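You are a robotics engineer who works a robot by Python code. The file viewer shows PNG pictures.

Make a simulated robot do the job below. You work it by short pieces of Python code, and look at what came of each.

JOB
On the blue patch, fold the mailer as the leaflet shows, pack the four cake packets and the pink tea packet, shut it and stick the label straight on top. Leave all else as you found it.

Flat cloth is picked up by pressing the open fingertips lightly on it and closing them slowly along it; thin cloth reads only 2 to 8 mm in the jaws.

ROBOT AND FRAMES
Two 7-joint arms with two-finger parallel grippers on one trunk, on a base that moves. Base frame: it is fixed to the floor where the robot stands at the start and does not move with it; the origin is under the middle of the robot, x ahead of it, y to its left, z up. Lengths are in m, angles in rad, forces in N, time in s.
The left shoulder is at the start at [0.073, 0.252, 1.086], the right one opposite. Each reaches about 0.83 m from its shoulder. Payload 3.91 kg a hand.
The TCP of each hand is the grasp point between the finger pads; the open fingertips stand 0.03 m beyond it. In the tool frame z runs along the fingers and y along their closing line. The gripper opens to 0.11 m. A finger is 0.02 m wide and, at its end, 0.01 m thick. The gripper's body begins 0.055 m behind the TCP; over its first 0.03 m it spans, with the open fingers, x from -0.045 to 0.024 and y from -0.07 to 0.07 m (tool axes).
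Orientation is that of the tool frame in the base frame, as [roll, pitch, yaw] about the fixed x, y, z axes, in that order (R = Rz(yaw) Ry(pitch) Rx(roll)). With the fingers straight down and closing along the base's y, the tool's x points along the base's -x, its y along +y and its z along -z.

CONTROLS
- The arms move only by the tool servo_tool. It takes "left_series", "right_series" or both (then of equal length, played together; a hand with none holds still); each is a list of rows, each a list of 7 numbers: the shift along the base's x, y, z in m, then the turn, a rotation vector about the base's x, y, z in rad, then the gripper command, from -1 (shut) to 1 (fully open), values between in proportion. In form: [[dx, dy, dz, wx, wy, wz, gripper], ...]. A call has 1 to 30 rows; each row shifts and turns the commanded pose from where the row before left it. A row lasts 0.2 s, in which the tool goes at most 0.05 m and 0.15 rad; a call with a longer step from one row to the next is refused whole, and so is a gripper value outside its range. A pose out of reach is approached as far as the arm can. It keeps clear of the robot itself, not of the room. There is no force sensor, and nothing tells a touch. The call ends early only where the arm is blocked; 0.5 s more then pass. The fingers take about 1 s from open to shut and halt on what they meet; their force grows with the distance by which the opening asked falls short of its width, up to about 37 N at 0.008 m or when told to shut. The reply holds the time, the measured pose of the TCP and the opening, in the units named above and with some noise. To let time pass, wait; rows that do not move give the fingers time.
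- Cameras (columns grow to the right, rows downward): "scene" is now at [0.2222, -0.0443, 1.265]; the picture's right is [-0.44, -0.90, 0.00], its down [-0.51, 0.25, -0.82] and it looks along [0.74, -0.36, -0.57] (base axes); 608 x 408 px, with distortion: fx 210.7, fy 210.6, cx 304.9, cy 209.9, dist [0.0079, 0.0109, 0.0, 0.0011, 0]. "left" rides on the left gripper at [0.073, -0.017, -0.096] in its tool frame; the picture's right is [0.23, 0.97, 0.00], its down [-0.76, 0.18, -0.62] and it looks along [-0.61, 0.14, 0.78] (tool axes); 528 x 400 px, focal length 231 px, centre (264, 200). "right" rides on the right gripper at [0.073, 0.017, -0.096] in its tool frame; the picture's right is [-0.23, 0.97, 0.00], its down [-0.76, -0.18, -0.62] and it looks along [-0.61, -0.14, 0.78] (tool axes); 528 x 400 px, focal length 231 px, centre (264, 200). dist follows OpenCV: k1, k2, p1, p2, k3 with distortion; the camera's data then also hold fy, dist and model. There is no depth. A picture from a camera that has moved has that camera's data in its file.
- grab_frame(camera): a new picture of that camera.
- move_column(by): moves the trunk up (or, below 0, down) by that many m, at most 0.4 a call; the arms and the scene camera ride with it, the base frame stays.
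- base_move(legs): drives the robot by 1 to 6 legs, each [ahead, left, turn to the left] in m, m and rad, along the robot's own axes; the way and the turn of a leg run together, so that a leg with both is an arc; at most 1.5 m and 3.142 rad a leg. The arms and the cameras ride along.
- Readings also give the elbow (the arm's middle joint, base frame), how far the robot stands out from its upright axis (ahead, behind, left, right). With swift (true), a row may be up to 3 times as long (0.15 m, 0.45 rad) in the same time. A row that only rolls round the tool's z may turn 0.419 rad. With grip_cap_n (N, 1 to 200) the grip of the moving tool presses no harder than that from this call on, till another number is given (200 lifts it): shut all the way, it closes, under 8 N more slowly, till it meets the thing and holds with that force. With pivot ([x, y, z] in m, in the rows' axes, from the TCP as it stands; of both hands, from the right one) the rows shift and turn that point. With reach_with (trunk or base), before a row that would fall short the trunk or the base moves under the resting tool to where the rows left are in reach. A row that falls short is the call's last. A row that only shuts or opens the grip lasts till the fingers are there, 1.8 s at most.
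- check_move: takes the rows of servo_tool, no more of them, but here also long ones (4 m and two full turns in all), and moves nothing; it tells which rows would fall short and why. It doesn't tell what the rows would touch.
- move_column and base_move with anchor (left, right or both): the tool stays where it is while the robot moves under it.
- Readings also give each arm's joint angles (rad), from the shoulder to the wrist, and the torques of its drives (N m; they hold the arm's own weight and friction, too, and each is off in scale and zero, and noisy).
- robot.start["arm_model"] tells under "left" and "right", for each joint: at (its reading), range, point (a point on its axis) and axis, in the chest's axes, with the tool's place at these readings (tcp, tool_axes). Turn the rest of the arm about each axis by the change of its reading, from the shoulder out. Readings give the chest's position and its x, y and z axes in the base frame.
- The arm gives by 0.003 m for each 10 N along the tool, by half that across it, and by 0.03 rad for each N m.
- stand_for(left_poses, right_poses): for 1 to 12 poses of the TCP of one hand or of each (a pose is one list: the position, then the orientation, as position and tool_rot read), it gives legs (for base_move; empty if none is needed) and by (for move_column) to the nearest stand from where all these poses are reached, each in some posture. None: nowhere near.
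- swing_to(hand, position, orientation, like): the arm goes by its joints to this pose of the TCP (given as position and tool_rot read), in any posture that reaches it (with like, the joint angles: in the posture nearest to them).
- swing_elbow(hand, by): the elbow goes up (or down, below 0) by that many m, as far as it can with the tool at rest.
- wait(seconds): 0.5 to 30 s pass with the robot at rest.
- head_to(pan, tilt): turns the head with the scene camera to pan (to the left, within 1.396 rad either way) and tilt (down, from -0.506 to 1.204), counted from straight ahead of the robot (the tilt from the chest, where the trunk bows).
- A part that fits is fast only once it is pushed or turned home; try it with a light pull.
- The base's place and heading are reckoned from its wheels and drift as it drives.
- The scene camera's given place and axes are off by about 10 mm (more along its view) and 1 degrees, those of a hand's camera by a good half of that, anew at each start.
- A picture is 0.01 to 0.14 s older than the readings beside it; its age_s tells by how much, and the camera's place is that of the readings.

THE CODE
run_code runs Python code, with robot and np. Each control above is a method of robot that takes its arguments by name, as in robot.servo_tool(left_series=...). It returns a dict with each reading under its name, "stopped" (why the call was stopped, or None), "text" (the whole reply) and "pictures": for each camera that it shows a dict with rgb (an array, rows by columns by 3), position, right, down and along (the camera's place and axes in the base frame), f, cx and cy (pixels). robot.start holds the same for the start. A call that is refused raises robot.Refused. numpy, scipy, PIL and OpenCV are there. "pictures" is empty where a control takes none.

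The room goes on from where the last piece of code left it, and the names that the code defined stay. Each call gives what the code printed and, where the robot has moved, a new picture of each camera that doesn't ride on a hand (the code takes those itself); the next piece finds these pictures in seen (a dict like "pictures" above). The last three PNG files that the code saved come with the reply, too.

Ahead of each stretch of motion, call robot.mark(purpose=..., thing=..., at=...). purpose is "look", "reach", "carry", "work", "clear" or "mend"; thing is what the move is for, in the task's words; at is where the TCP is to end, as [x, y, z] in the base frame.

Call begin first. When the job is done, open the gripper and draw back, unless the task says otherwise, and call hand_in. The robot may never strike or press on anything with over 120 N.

Request:
begin()

```text
The code runs in /workdir/runs/start0.
clock: 0.0
left_position: [0.4319, 0.0037, 1.131]
left_tool_rot: [-3.141, 0.001, -3.139]
left_finger_gap: 0.1101
left_joint angles: [2.461, 0.192, -1.283, 1.569, -1.203, 1.908, -1.648]
left_joint torques: [16.39, 2.07, 6.77, -2.49, -0.08, -0.05, -0.09]
left_elbow: [0.3799, 0.2876, 1.21]
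right_position: [0.336, -0.3562, 1.0994]
right_tool_rot: [-3.141, 0.0, -3.141]
right_finger_gap: 0.1099
right_joint angles: [0.585, 2.047, 0.419, 2.185, 2.225, -1.637, 0.728]
right_joint torques: [8.07, 8.95, 6.18, -4.17, -0.05, 0.0, 0.12]
right_elbow: [0.0927, -0.5441, 1.2504]
trunk travel left (down, up): [-0.35, 0.164]
robot x, y, heading: [0.0007, -0.0025, 0.001]
stands out: [0.482, 0.306, 0.354, 0.623]
chest position: [0.0555, -0.0001, 1.096]
chest axes: [[0.8595, 0.0, -0.5112], [0.0, 1.0, 0.0], [0.5112, 0.0, 0.8595]]
head pan, tilt: [-0.456, 0.606]
at 0 s; pictures: scene
```

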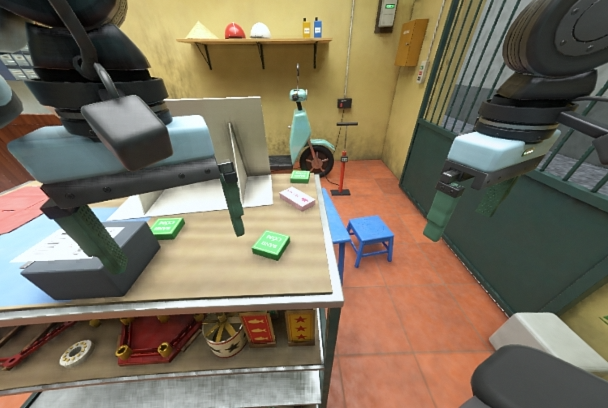

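```python
import numpy as np, cv2, json
from PIL import Image
print(robot.start.keys())
for k,v in robot.start.items():
    if k not in ('pictures','text'):
        print(k, v)
print({k:(v if k!='rgb' else v.shape) for k,v in robot.start['pictures']['scene'].items()})
for c in ['left','right']:
    r=robot.grab_frame(camera=c)
    p=r['pictures'][c]
    print({k:(v if k!='rgb' else v.shape) for k,v in p.items()})
    Image.fromarray(p['rgb']).resize((1056,800),Image.LANCZOS).save(f'{c}0.png')
```

```text
dict_keys(['stopped', 'text', 'clock', 'left_position', 'left_tool_rot', 'left_finger_gap', 'left_joint angles', 'left_joint torques', 'left_elbow', 'right_position', 'right_tool_rot', 'right_finger_gap', 'right_joint angles', 'right_joint torques', 'right_elbow', 'trunk travel left (down, up)', 'robot x, y, heading', 'stands out', 'chest position', 'chest axes', 'head pan, tilt', 'pictures', 'arm_model'])
stopped None
clock 0.0
left_position [0.4319, 0.0037, 1.131]
left_tool_rot [-3.141, 0.001, -3.139]
left_finger_gap 0.1101
left_joint angles [2.461, 0.192, -1.283, 1.569, -1.203, 1.908, -1.648]
left_joint torques [16.39, 2.07, 6.77, -2.49, -0.08, -0.05, -0.09]
left_elbow [0.3799, 0.2876, 1.21]
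right_position [0.336, -0.3562, 1.0994]
right_tool_rot [-3.141, 0.0, -3.141]
right_finger_gap 0.1099
right_joint angles [0.585, 2.047, 0.419, 2.185, 2.225, -1.637, 0.728]
right_joint torques [8.07, 8.95, 6.18, -4.17, -0.05, 0.0, 0.12]
right_elbow [0.0927, -0.5441, 1.2504]
trunk travel left (down, up) [-0.35, 0.164]
robot x, y, heading [0.0007, -0.0025, 0.001]
stands out [0.482, 0.306, 0.354, 0.623]
chest position [0.0555, -0.0001, 1.096]
chest axes [[0.8595, 0.0, -0.5112], [0.0, 1.0, 0.0], [0.5112, 0.0, 0.8595]]
head pan, tilt [-0.456, 0.606]
arm_model {'left': {'at': [2.46109, 0.19181, -1.28247, 1.56923, -1.20323, 1.90712, -1.64811], 'range': [[-1.15192, 2.96706], [-0.40143, 2.56563], [-2.56563, 2.56563], [0.03491, 2.51327], [-2.86234, 2.86234], [-2.00713, 2.00713], [-3.00197, 3.00197]], 'point': [[0.02, 0.182, 0.0], [0.02, 0.252, 0.0], [0.0817, 0.271, 0.0762], [0.2224, 0.2872, 0.2636], [0.2306, 0.2005, 0.3181], [0.2086, 0.0039, 0.3854], [0.2368, 0.0039, 0.3382]], 'axis': [[0.0, -1.0, 0.0], [-0.7773, 0.0, 0.6291], [-0.6176, -0.1906, -0.763], [0.7793, -0.2791, -0.5611], [0.105, 0.9408, -0.3222], [0.8566, 0.079, 0.5099], [-0.5115, 0.0006, 0.8593]], 'slides': [False, False, False, False, False, False, False], 'tcp': [0.3058, 0.0038, 0.2222], 'tool_axes': [[-0.8593, -0.0017, -0.5115], [-0.0012, 1.0, -0.0014], [0.5115, -0.0006, -0.8593]]}, 'right': {'at': [0.58416, 2.04762, 0.41958, 2.1848, 2.22512, -1.63729, 0.72833], 'range': [[-1.15192, 2.96706], [-0.40143, 2.56563], [-2.56563, 2.56563], [0.03491, 2.51327], [-2.86234, 2.86234], [-2.00713, 2.00713], [-3.00197, 3.00197]], 'point': [[0.02, -0.182, 0.0], [0.02, -0.252, 0.0], [-0.0053, -0.3407, 0.0382], [-0.0474, -0.5421, 0.1516], [0.0156, -0.4953, 0.218], [0.1421, -0.3564, 0.3094], [0.1703, -0.3564, 0.2622]], 'axis': [[0.0, -1.0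, 0.0], [-0.8342, 0.0, -0.5515], [-0.2531, -0.8884, 0.3829], [-0.7873, 0.4192, 0.4521], [0.6053, 0.6647, 0.4379], [0.572, -0.7458, 0.3414], [0.5121, -0.0005, -0.8589]], 'slides': [False, False, False, False, False, False, False], 'tcp': [0.2394, -0.3565, 0.1462], 'tool_axes': [[-0.8589, -0.0006, -0.5121], [-0.0003, 1.0, -0.0007], [0.5121, -0.0005, -0.8589]]}}
{'position': array([ 0.2222, -0.0443,  1.265 ]), 'right': array([-0.4402, -0.8979,  0.    ]), 'down': array([-0.5107,  0.2504, -0.8225]), 'along': array([ 0.7385, -0.3621, -0.5688]), 'f': 210.7, 'cx': 304.9, 'cy': 209.9, 'fy': 210.6, 'dist': array([0.0079, 0.0109, 0.    , 0.0011, 0.    ]), 'model': 'radial', 'age_s': 0.018, 'rgb': (408, 608, 3)}
{'position': array([ 0.3604, -0.0132,  1.2274]), 'right': array([-0.229 ,  0.9734,  0.0013]), 'down': array([0.7608, 0.1782, 0.624 ]), 'along': array([ 0.6073,  0.1439, -0.7814]), 'f': 230.7, 'cx': 264.0, 'cy': 200.0, 'age_s': 0.048, 'rgb': (400, 528, 3)}
{'position': array([ 0.2645, -0.3379,  1.1954]), 'right': array([2.280e-01, 9.737e-01, 1.000e-04]), 'down': array([ 0.7604, -0.1781,  0.6245]), 'along': array([ 0.6081, -0.1423, -0.781 ]), 'f': 230.7, 'cx': 264.0, 'cy': 200.0, 'age_s': 0.042, 'rgb': (400, 528, 3)}
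at 0 s; pictures: left0.png, right0.png
```

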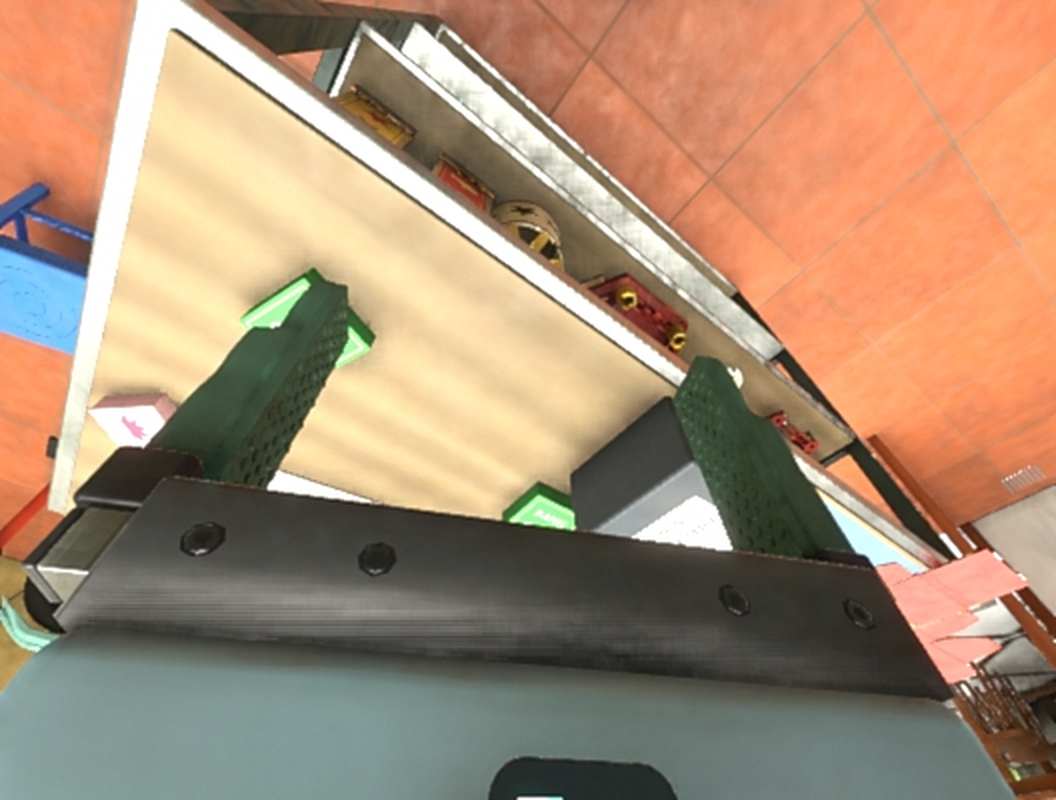

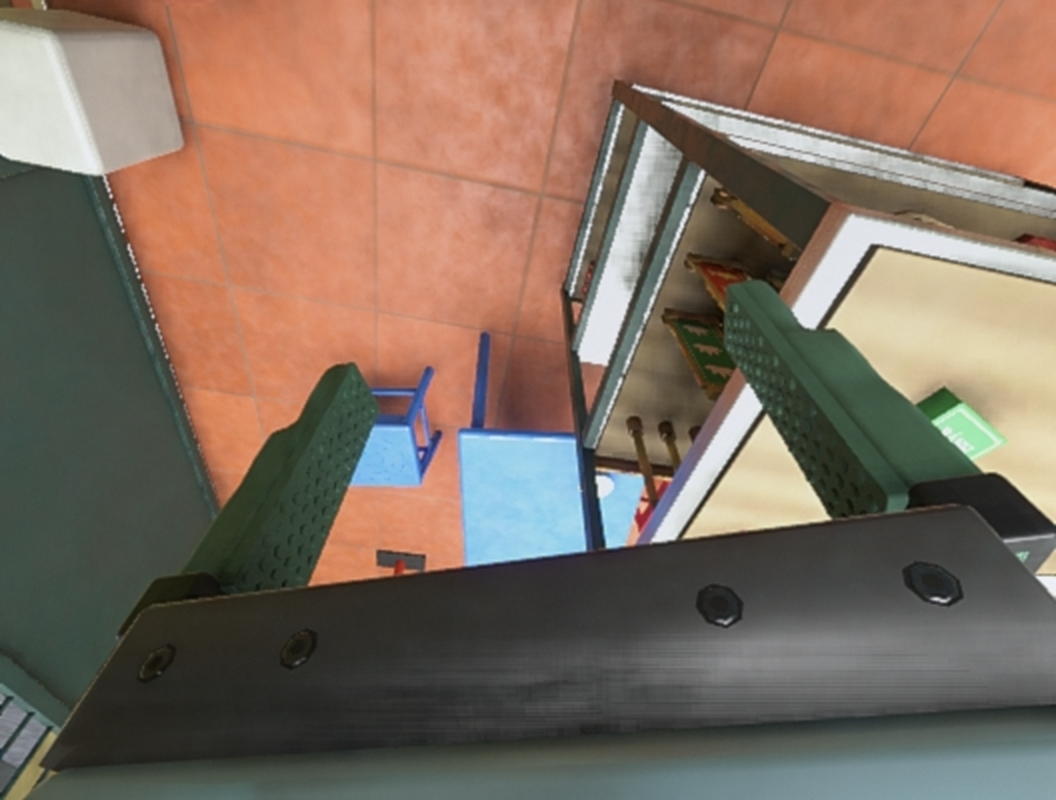

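```python
def save(p,name,scale=2,rot=False,crop=None):
    im=p['rgb'] if isinstance(p,dict) else p
    if crop is not None:
        x0,y0,x1,y1=crop; im=im[y0:y1,x0:x1]
    if rot: im=im[::-1,::-1]
    im=Image.fromarray(np.ascontiguousarray(im))
    im=im.resize((int(im.width*scale),int(im.height*scale)),Image.LANCZOS)
    im.save(name)
def grab(c):
    return robot.grab_frame(camera=c)['pictures'][c]
S0=robot.start['pictures']['scene']
save(S0,'s0.png',2.5)
robot.mark(purpose="look",thing="table with mailer and leaflet",at=[0.4319,0.0037,1.131])
r=robot.head_to(pan=0.5,tilt=0.6)
print(r['text'])
S1=grab('scene')
save(S1,'s1.png',2.5)
```

```text
clock: 1.6
left_position: [0.4319, 0.0037, 1.131]
left_tool_rot: [-3.141, 0.001, -3.139]
left_finger_gap: 0.1101
left_joint angles: [2.461, 0.192, -1.283, 1.569, -1.203, 1.908, -1.648]
left_joint torques: [16.68, 1.39, 7.03, -2.63, -0.03, -0.03, -0.03]
left_elbow: [0.3799, 0.2876, 1.21]
right_position: [0.336, -0.3562, 1.0994]
right_tool_rot: [-3.141, 0.0, -3.141]
right_finger_gap: 0.1099
right_joint angles: [0.585, 2.047, 0.419, 2.185, 2.225, -1.637, 0.728]
right_joint torques: [8.02, 9.11, 6.22, -4.13, -0.02, 0.01, 0.11]
right_elbow: [0.0927, -0.5441, 1.2504]
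trunk travel left (down, up): [-0.35, 0.164]
robot x, y, heading: [0.0007, -0.0025, 0.001]
stands out: [0.482, 0.306, 0.354, 0.623]
chest position: [0.0555, -0.0001, 1.096]
chest axes: [[0.8595, 0.0, -0.5112], [0.0, 1.0, 0.0], [0.5112, 0.0, 0.8595]]
head pan, tilt: [0.499, 0.599]
at 2 s; pictures: scene, s0.png, s1.png
```

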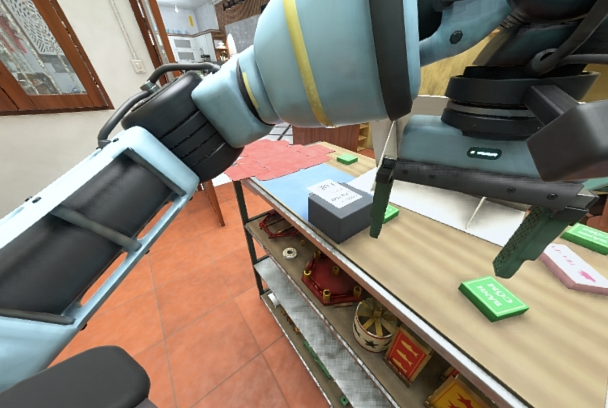

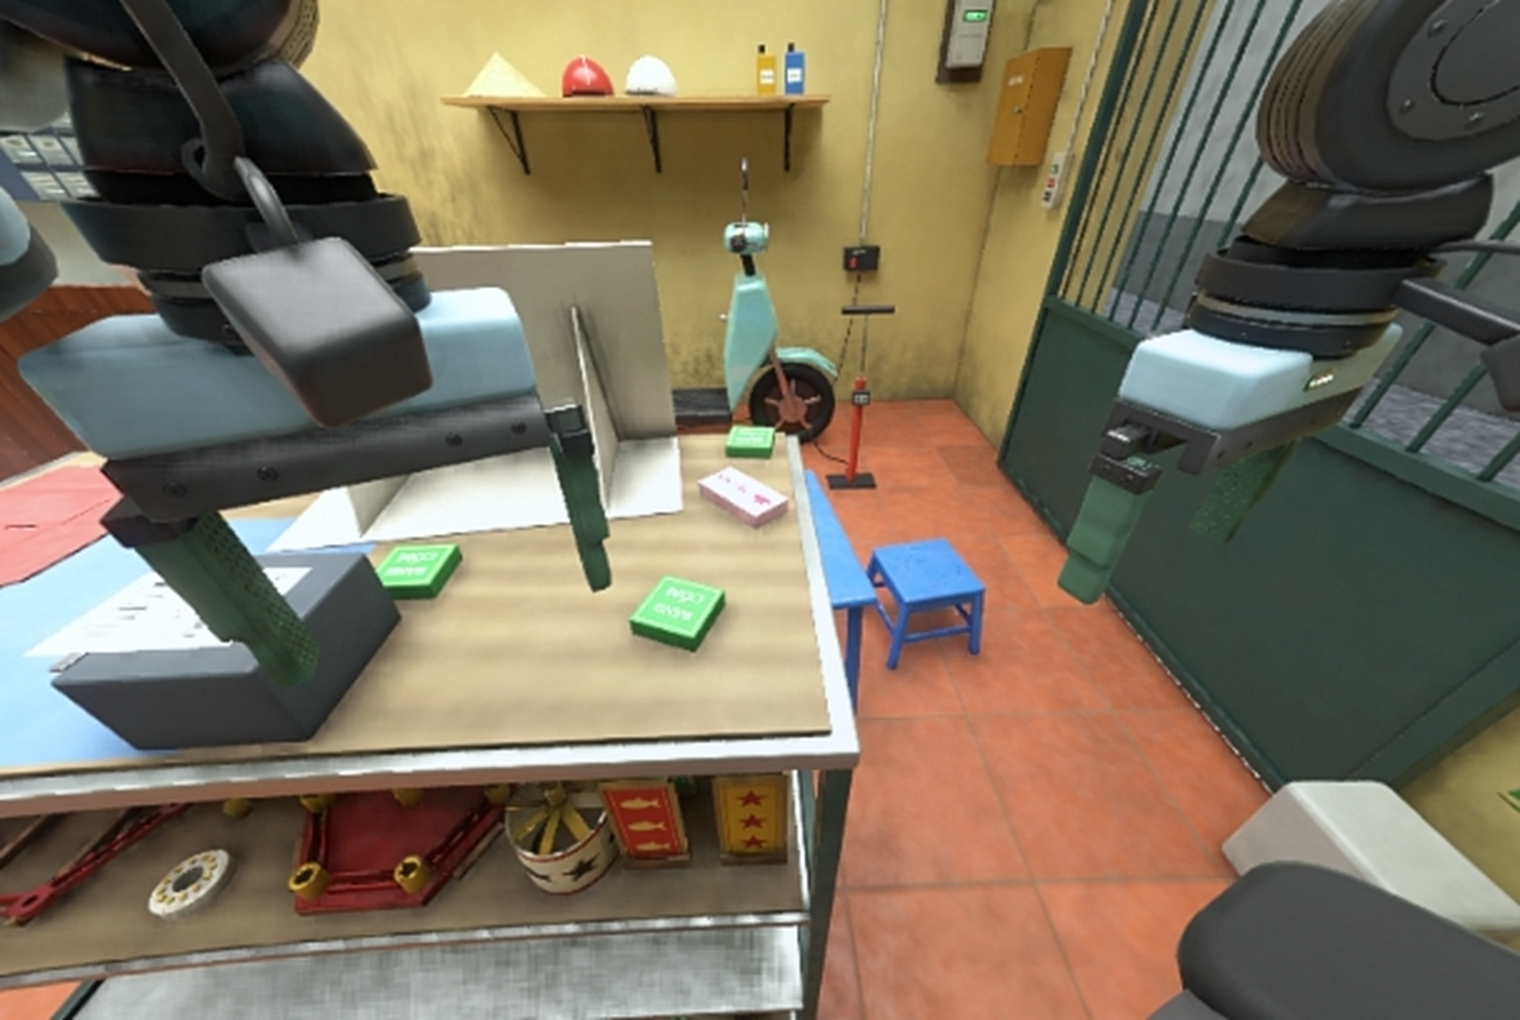

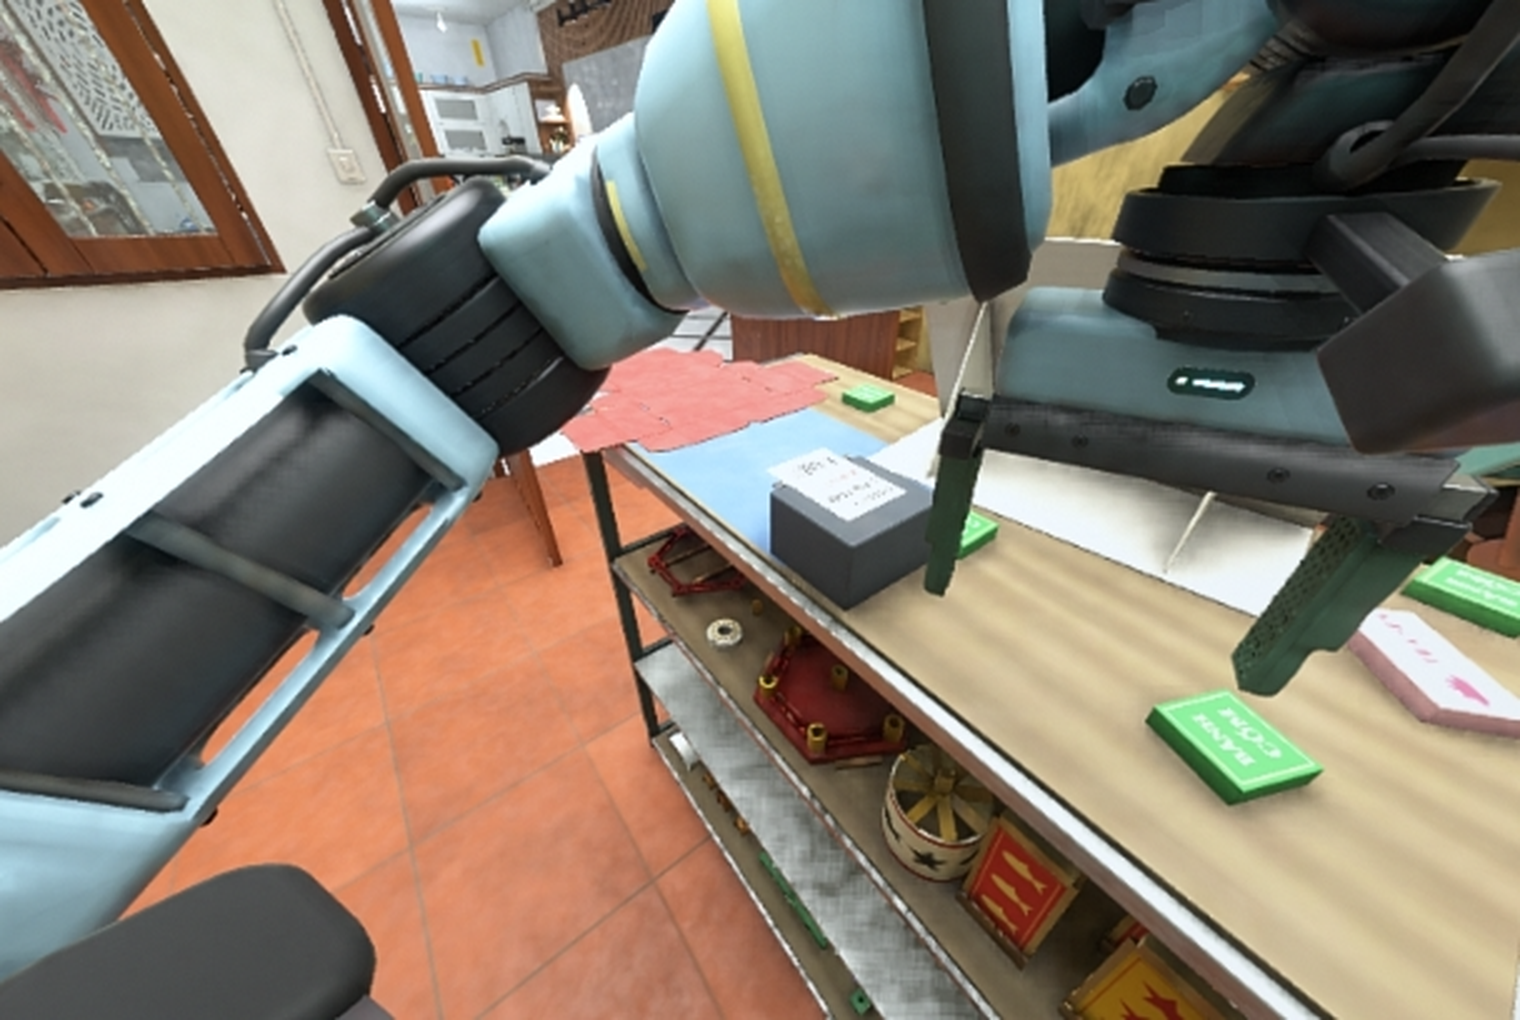

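```python
from scipy.spatial.transform import Rotation as Rot
def ray(p,u,v):
    if 'dist' in p and p.get('dist') is not None:
        K=np.array([[p['f'],0,p['cx']],[0,p.get('fy',p['f']),p['cy']],[0,0,1.]])
        x,y=cv2.undistortPoints(np.array([[[u,v]]],float),K,np.array(p['dist'],float))[0,0]
    else:
        x=(u-p['cx'])/p['f']; y=(v-p['cy'])/p['f']
    d=np.array(p['right'])*x+np.array(p['down'])*y+np.array(p['along'])
    return np.array(p['position'],float), d/np.linalg.norm(d)
def onz(p,u,v,z):
    o,d=ray(p,u,v); return o+d*(z-o[2])/d[2]
def proj(p,X):
    X=np.atleast_2d(np.array(X,float))-np.array(p['position'])
    c=np.stack([X@np.array(p['right']),X@np.array(p['down']),X@np.array(p['along'])],1)
    x=c[:,0]/c[:,2]; y=c[:,1]/c[:,2]
    if 'dist' in p and p.get('dist') is not None:
        k1,k2,p1,p2,k3=p['dist']; r2=x*x+y*y; f=1+k1*r2+k2*r2*r2+k3*r2**3
        x,y=x*f+2*p1*x*y+p2*(r2+2*x*x), y*f+p1*(r2+2*y*y)+2*p2*x*y
    return np.stack([p['f']*x+p['cx'],p.get('fy',p['f'])*y+p['cy']],1)
def tri(obs):
    A=np.zeros((3,3));b=np.zeros(3);R=[]
    for p,u,v in obs:
        o,d=ray(p,u,v); M=np.eye(3)-np.outer(d,d); A+=M;b+=M@o;R.append((o,M))
    X=np.linalg.solve(A,b)
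    return X,[round(float(np.linalg.norm(M@(X-o))),4) for o,M in R]
L0=grab('left');R0=grab('right')
np.set_printoptions(precision=4,suppress=True)
print(tri([(S0,831/2.5,733/2.5),(L0,172/2,29/2),(R0,876/2,245/2)]))
print(tri([(S0,696/2.5,650/2.5),(L0,314/2,268/2),(R0,945/2,387/2)]))
print(tri([(S0,305/2.5,741/2.5),(L0,670/2,397/2),(S1,846/2.5,609/2.5)]))
z=0.93
```

```text
(array([ 0.395 , -0.1771,  0.9485]), [0.0034, 0.0029, 0.0014])
(array([ 0.499 , -0.1177,  0.9558]), [0.0052, 0.0035, 0.0025])
(array([0.5576, 0.1472, 0.9365]), [0.0055, 0.0032, 0.0032])
at 2 s; pictures: none, as the robot has not moved
```

```python
def topview(p,z,xr,yr,res=0.002):
    xs=np.arange(xr[1],xr[0],-res); ys=np.arange(yr[1],yr[0],-res)
    Y,X=np.meshgrid(ys,xs)
    P=np.stack([X.ravel(),Y.ravel(),np.full(X.size,z)],1)
    uv=proj(p,P)
    front=((P-np.array(p['position']))@np.array(p['along']))>0.02
    uv[~front]=-10
    im=cv2.remap(p['rgb'],uv[:,0].reshape(X.shape).astype(np.float32),uv[:,1].reshape(X.shape).astype(np.float32),cv2.INTER_CUBIC)
    return im
def grid(im,xr,yr,res,step=0.1):
    im=im.copy()
    for x in np.arange(np.ceil(xr[0]/step)*step,xr[1],step):
        r=int(round((xr[1]-x)/res)); 
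        ov=im.copy(); cv2.line(ov,(0,r),(im.shape[1],r),(0,0,255),1); im=cv2.addWeighted(ov,0.35,im,0.65,0)
        cv2.putText(im,f'{x:.2f}',(2,r-2),0,0.4,(255,255,0),1)
    for y in np.arange(np.ceil(yr[0]/step)*step,yr[1],step):
        c=int(round((yr[1]-y)/res)); 
        ov=im.copy(); cv2.line(ov,(c,0),(c,im.shape[0]),(0,0,255),1); im=cv2.addWeighted(ov,0.35,im,0.65,0)
        cv2.putText(im,f'{y:.2f}',(c+2,12),0,0.4,(255,255,0),1)
    return im
xr=(0.2,1.7);yr=(-0.7,1.3)
Image.fromarray(grid(topview(S0,0.945,xr,yr),xr,yr,0.002)).save('t0.png')
Image.fromarray(grid(topview(S1,0.945,xr,yr),xr,yr,0.002)).save('t1.png')
save(S1,'s1c.png',6,crop=(200,110,420,260))
```

```text
at 2 s; pictures: t0.png, t1.png, s1c.png
```

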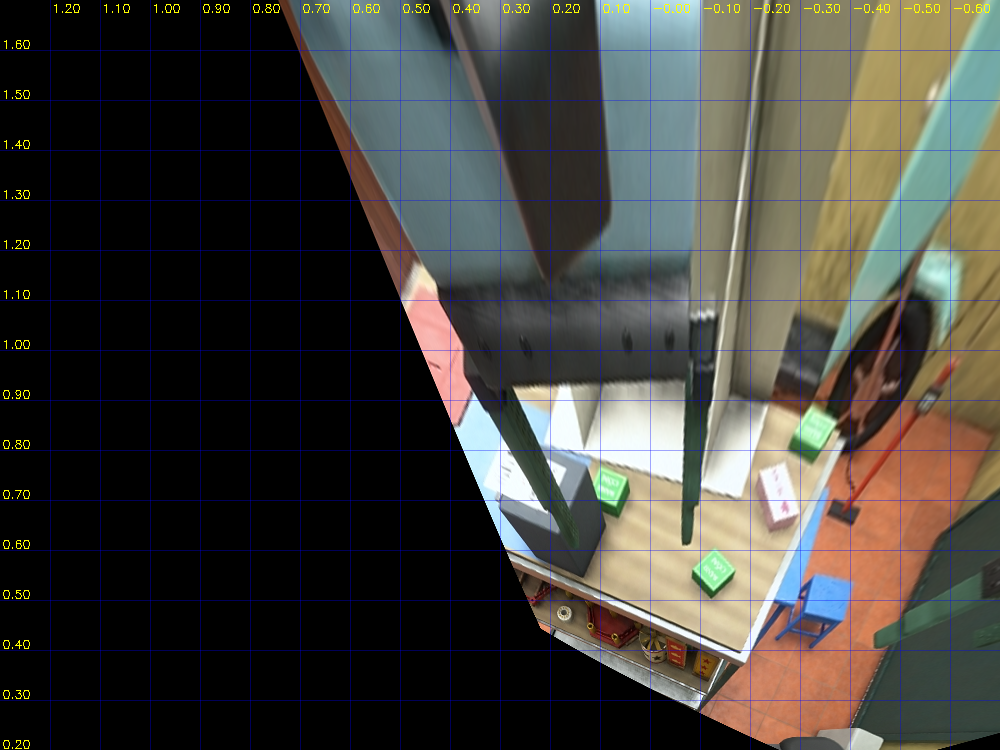

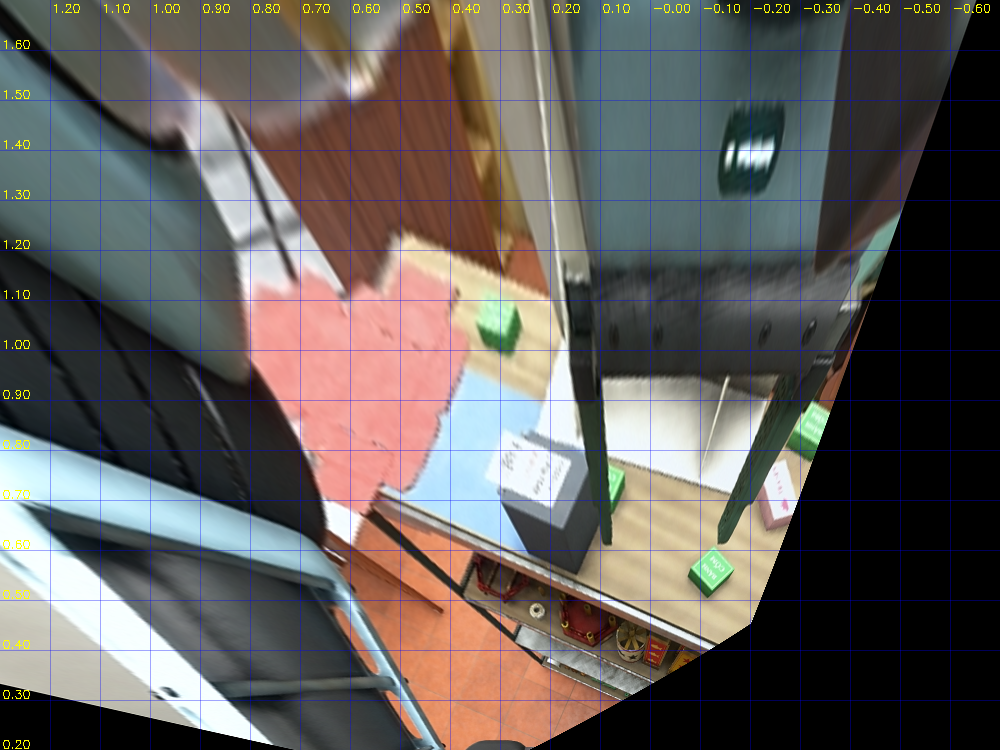

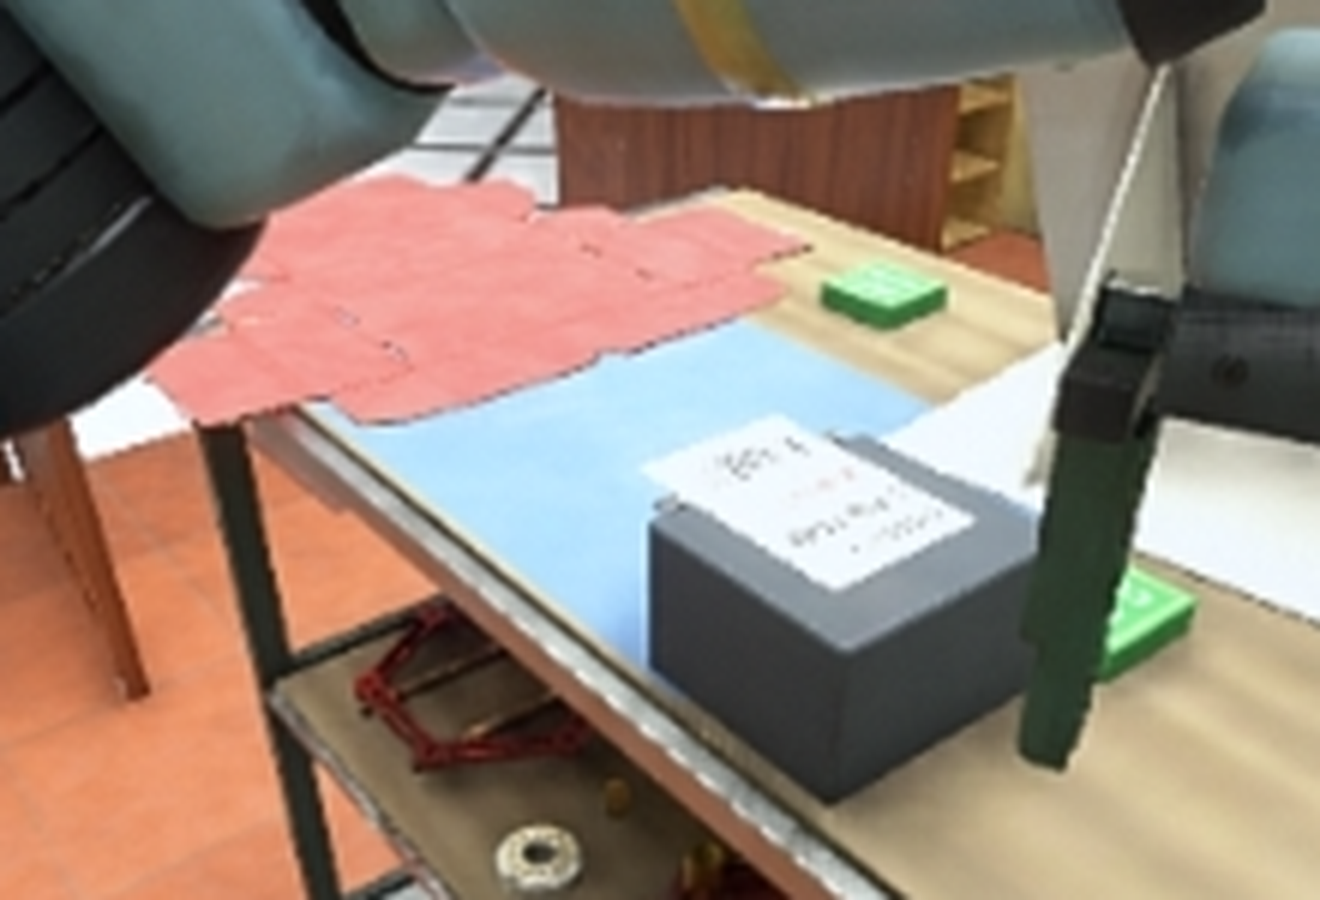

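```python
xr=(-0.5,4.0);yr=(-2.5,3.0)
a=topview(S0,0.0,xr,yr,0.005);b=topview(S1,0.0,xr,yr,0.005)
Image.fromarray(grid(a,xr,yr,0.005,0.5)).save('t0.png')
Image.fromarray(grid(b,xr,yr,0.005,0.5)).save('t1.png')
save(S0,'s0c.png',6,crop=(100,80,340,250))
```

```text
at 2 s; pictures: t0.png, t1.png, s0c.png
```

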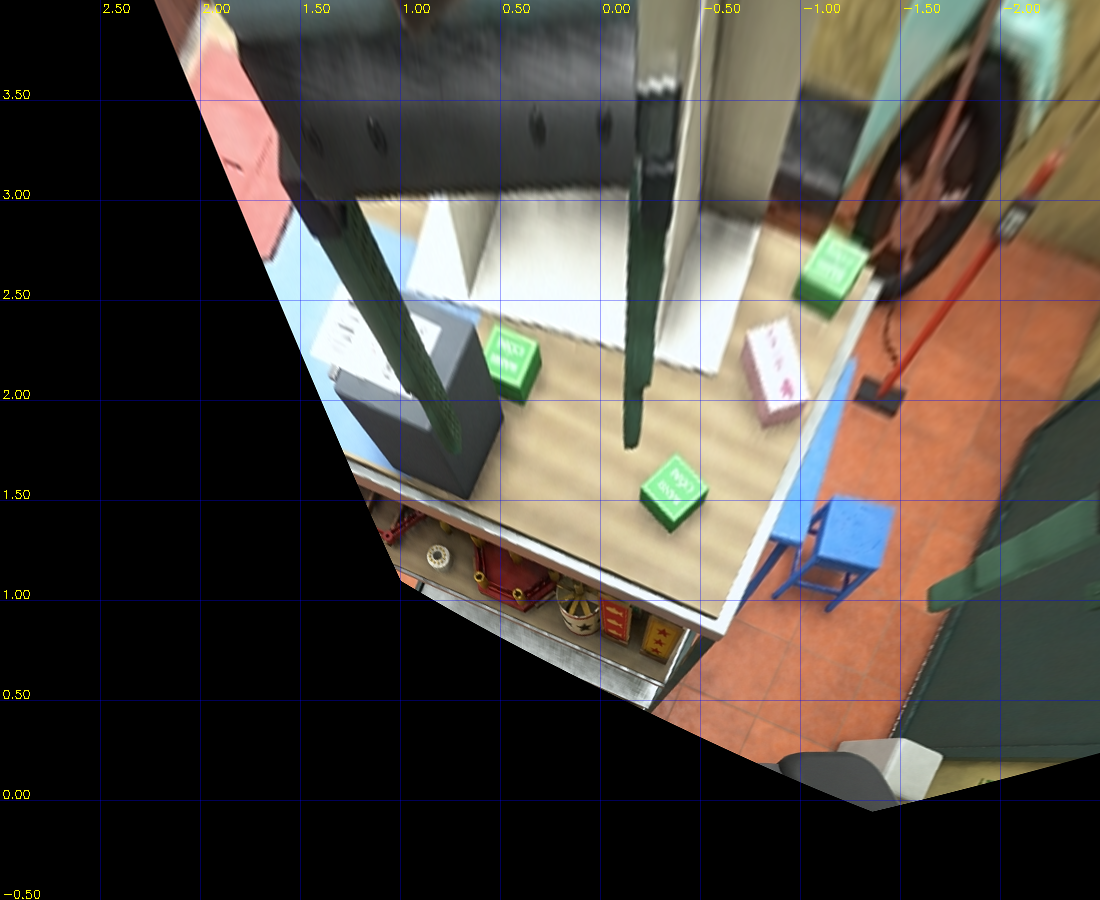

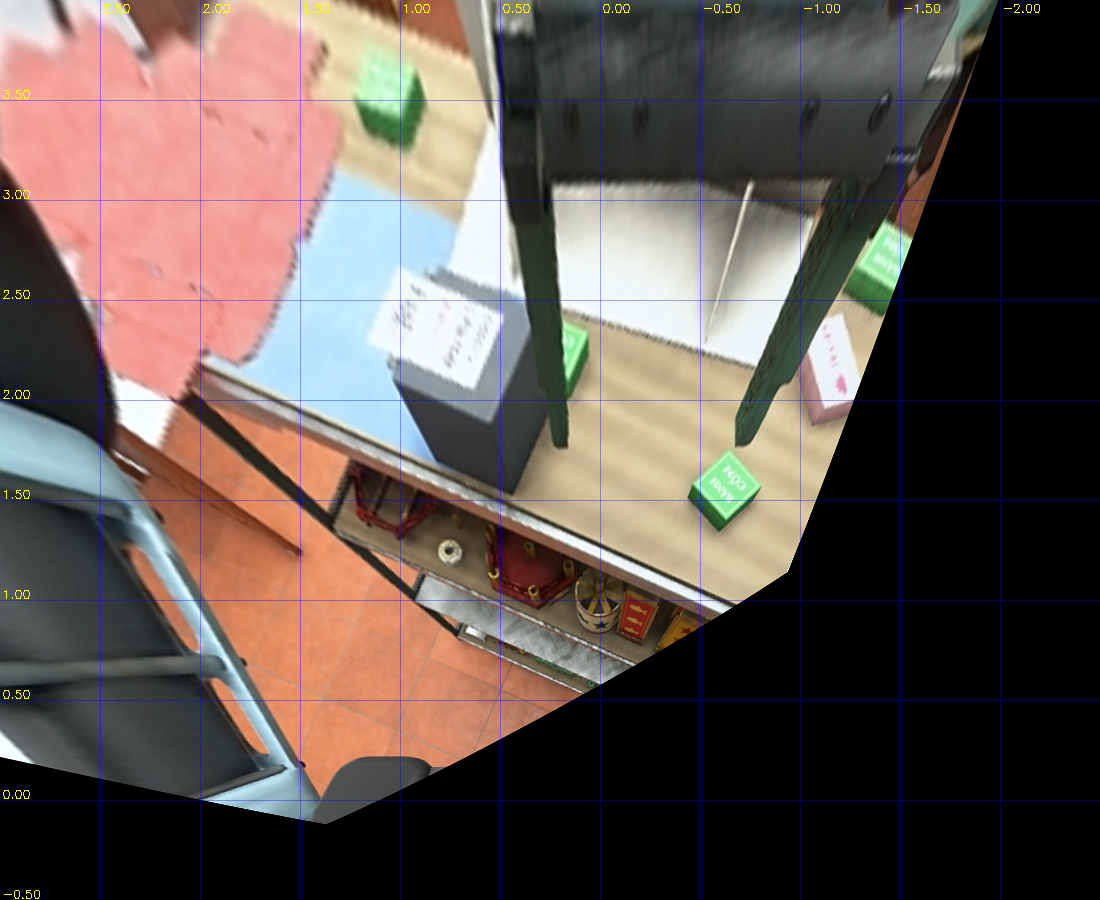

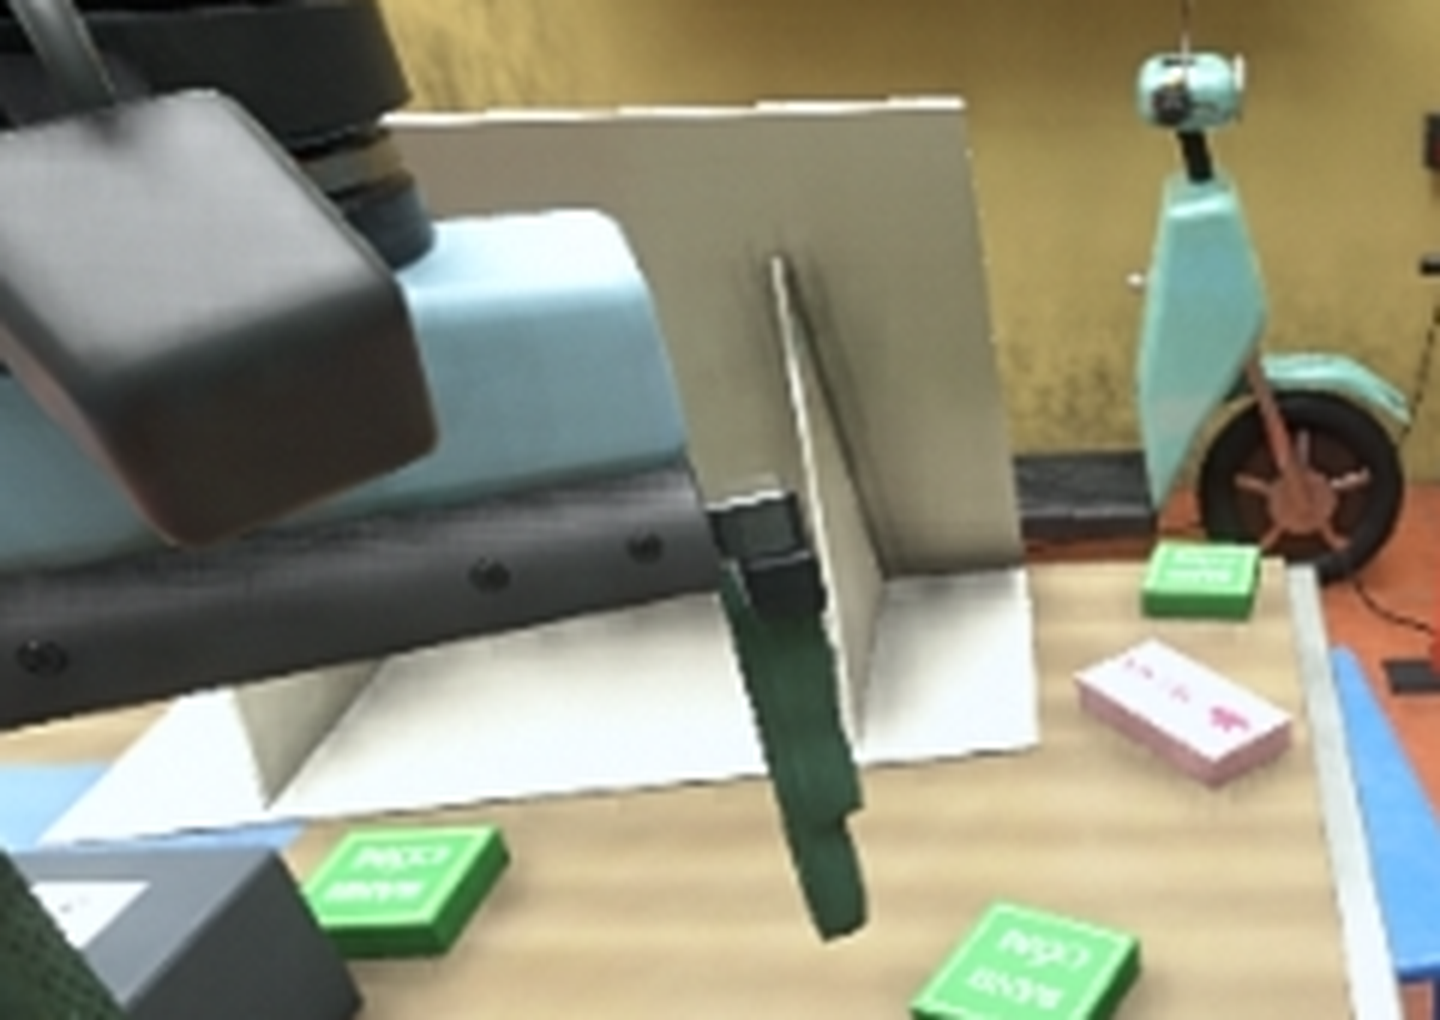

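```python
AM=robot.start['arm_model']
def fk(side,q,chest=None,full=False):
    m=AM[side]; R=np.eye(3); t=np.zeros(3); pts=[]; axs=[]
    for i in range(7):
        p=np.array(m['point'][i]); a=np.array(m['axis'][i]); a=a/np.linalg.norm(a)
        pts.append(R@p+t); axs.append(R@a)
        Ri=Rot.from_rotvec(a*(q[i]-m['at'][i])).as_matrix()
        t=t+R@(p-Ri@p); R=R@Ri
    P=R@np.array(m['tcp'])+t; Rt=R@np.array(m['tool_axes']).T
    pts=np.array(pts); axs=np.array(axs)
    if chest is not None:
        c,C=chest; P=c+C@P; Rt=C@Rt; pts=c+pts@C.T; axs=axs@C.T
    return (P,Rt,pts,axs) if full else (P,Rt)
def chest_of(r): return np.array(r['chest position']),np.array(r['chest axes']).T
ch=chest_of(r)
for s in ['left','right']:
    P,Rt,pts,axs=fk(s,r[s+'_joint angles'],ch,True)
    print(P,Rot.from_matrix(Rt).as_euler('xyz'),r[s+'_position']);print(pts)
print(ch)
```

```text
[0.432  0.004  1.1305] [ 3.141  -0.0002 -3.1393] [0.4319, 0.0037, 1.131]
[[0.0727 0.1819 1.0858]
 [0.0727 0.2519 1.0858]
 [0.1647 0.2709 1.1197]
 [0.3814 0.2872 1.2088]
 [0.4164 0.2005 1.2514]
 [0.432  0.0038 1.3205]
 [0.4321 0.0039 1.2655]]
[ 0.336  -0.3566  1.0993] [ 3.1414  0.0016 -3.1407] [0.336, -0.3562, 1.0994]
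[[ 0.0727 -0.1821  1.0858]
 [ 0.0727 -0.2521  1.0858]
 [ 0.0704 -0.3408  1.1315]
 [ 0.0921 -0.5423  1.2504]
 [ 0.1802 -0.4955  1.2753]
 [ 0.3357 -0.3566  1.2893]
 [ 0.3358 -0.3566  1.2343]]
(array([ 0.0555, -0.0001,  1.096 ]), array([[ 0.8595,  0.    ,  0.5112],
       [ 0.    ,  1.    ,  0.    ],
       [-0.5112,  0.    ,  0.8595]]))
at 2 s; pictures: none, as the robot has not moved
```

```python
from scipy.optimize import least_squares
def ik(side,P,Rt,chest,q0,w=0.02,elb=None):
    rg=np.array(AM[side]['range']); q0=np.clip(np.array(q0,float),rg[:,0]+1e-3,rg[:,1]-1e-3)
    def f(q):
        p,R,pts,_=fk(side,q,chest,True)
        e=[(p-P)*10,Rot.from_matrix(R@Rt.T).as_rotvec()*2,w*(q-q0)]
        if elb is not None: e.append(0.3*(pts[3]-elb))
        return np.concatenate(e)
    s=least_squares(f,q0,bounds=(rg[:,0],rg[:,1]))
    p,R,pts,_=fk(side,s.x,chest,True)
    return s.x,np.linalg.norm(p-P),np.linalg.norm(Rot.from_matrix(R@Rt.T).as_rotvec()),pts
def E(e): return Rot.from_euler('xyz',e).as_matrix()
def brief(r):
    print('stopped:',r['stopped'],'clock',r['clock'])
    for s in ['left','right']:
        print(s,r[s+'_position'],r[s+'_tool_rot'],'gap',r[s+'_finger_gap'],'elb',r[s+'_elbow'],'q',r[s+'_joint angles'])
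    print('base',r['robot x, y, heading'],'out',r['stands out'],'chest',r['chest position'],r['chest axes'][0],'trunk',r['trunk travel left (down, up)'],'head',r['head pan, tilt'])
robot.mark(purpose="look",thing="leaflet and mailer",at=[0.4319,0.0037,1.291])
r=robot.move_column(by=0.16)
brief(r)
```

```text
stopped: None clock 4.2
left [0.4339, 0.0035, 1.2887] [3.139, -0.006, -3.139] gap 0.1101 elb [0.3247, 0.2628, 1.3527] q [1.981, 0.122, -1.253, 1.325, -1.377, 1.97, -1.855]
right [0.3394, -0.3572, 1.2566] [3.139, -0.003, 3.141] gap 0.1099 elb [0.0684, -0.5065, 1.4684] q [-0.017, 2.241, 0.396, 2.002, 2.248, -1.456, 0.579]
base [0.0008, -0.0025, 0.001] out [0.482, 0.28, 0.337, 0.588] chest [-0.0113, -0.0011, 1.2595] [0.9899, 0.0001, -0.1418] trunk [-0.51, 0.004] head [0.499, 0.599]
at 4 s; pictures: scene
```

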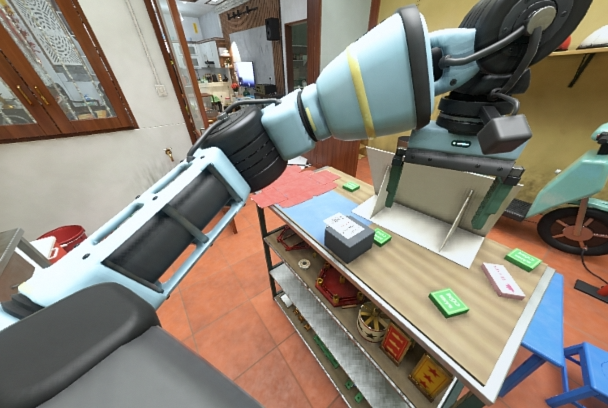

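```python
ch=chest_of(r)
DOWN=E([np.pi,0,np.pi])
def tilt(a,yaw=0): # fingers tilted forward by a
    return Rot.from_euler('z',yaw).as_matrix()@Rot.from_euler('y',-a).as_matrix()@DOWN
for side,sg in [('left',1),('right',-1)]:
    for P,Rt in [((0.30,sg*0.25,1.10),tilt(0)),((0.33,sg*0.22,1.10),tilt(0.6)),((0.35,sg*0.22,1.10),tilt(1.0))]:
        for elb in [None,np.array([0.0,sg*0.33,0.97])]:
            q,e1,e2,pts=ik(side,np.array(P),Rt,ch,r[side+'_joint angles'],elb=elb)
            print(side,P,q,round(e1,4),round(e2,3),'elb',pts[3])
save(seen['scene'],'s2.png',2.5)
S2=seen['scene']
```

```text
left (0.3, 0.25, 1.1) [ 1.642   1.0989 -1.3646  2.3838 -1.4889  1.6923 -1.8551] 0.0 0.0 elb [0.1859 0.534  1.2503]
left (0.3, 0.25, 1.1) [ 1.1339  0.9537 -0.7784  2.3842 -1.5844  2.0071 -1.8449] 0.0002 0.002 elb [0.1957 0.5102 1.1598]
left (0.33, 0.22, 1.1) [ 1.5111  0.9965 -1.3068  2.5133 -2.0652  1.6806 -1.6985] 0.0232 0.099 elb [0.211  0.5146 1.2233]
left (0.33, 0.22, 1.1) [ 1.0011  0.8026 -0.7411  2.5133 -2.214   2.0071 -1.9191] 0.0233 0.098 elb [0.209  0.4762 1.1129]
left (0.35, 0.22, 1.1) [ 1.3698  0.9351 -1.4004  2.5133 -2.6665  1.6865 -1.6563] 0.0526 0.137 elb [0.2187 0.5012 1.1871]
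left (0.35, 0.22, 1.1) [ 0.7739  0.7122 -0.7461  2.5133 -2.8623  1.8636 -2.1214] 0.0524 0.138 elb [0.1828 0.4531 1.0557]
right (0.3, -0.25, 1.1) [-0.378   2.4349  0.4538  2.3837  1.9735 -0.9067  1.0976] 0.0 0.0 elb [ 0.162  -0.4593  1.4702]
right (0.3, -0.25, 1.1) [-1.1519  2.0471  1.3892  2.3842  1.7046 -1.5242  1.2749] 0.0001 0.001 elb [ 0.1821 -0.5354  1.3002]
right (0.33, -0.22, 1.1) [-0.5998  2.3812  0.7053  2.5133  1.1741 -1.0331  1.7626] 0.023 0.099 elb [ 0.1974 -0.4684  1.4288]
right (0.33, -0.22, 1.1) [-1.1519  2.1523  1.3189  2.5133  1.1369 -1.438   1.5737] 0.023 0.099 elb [ 0.2098 -0.5153  1.3059]
right (0.35, -0.22, 1.1) [-0.8306  2.4701  0.7273  2.5133  0.6028 -1.3162  2.115 ] 0.0522 0.138 elb [ 0.2468 -0.4446  1.3917]
right (0.35, -0.22, 1.1) [-1.1519  2.2832  1.0805  2.5133  0.5761 -1.4891  1.8486] 0.0523 0.137 elb [ 0.241  -0.4877  1.3078]
at 4 s; pictures: s2.png
```

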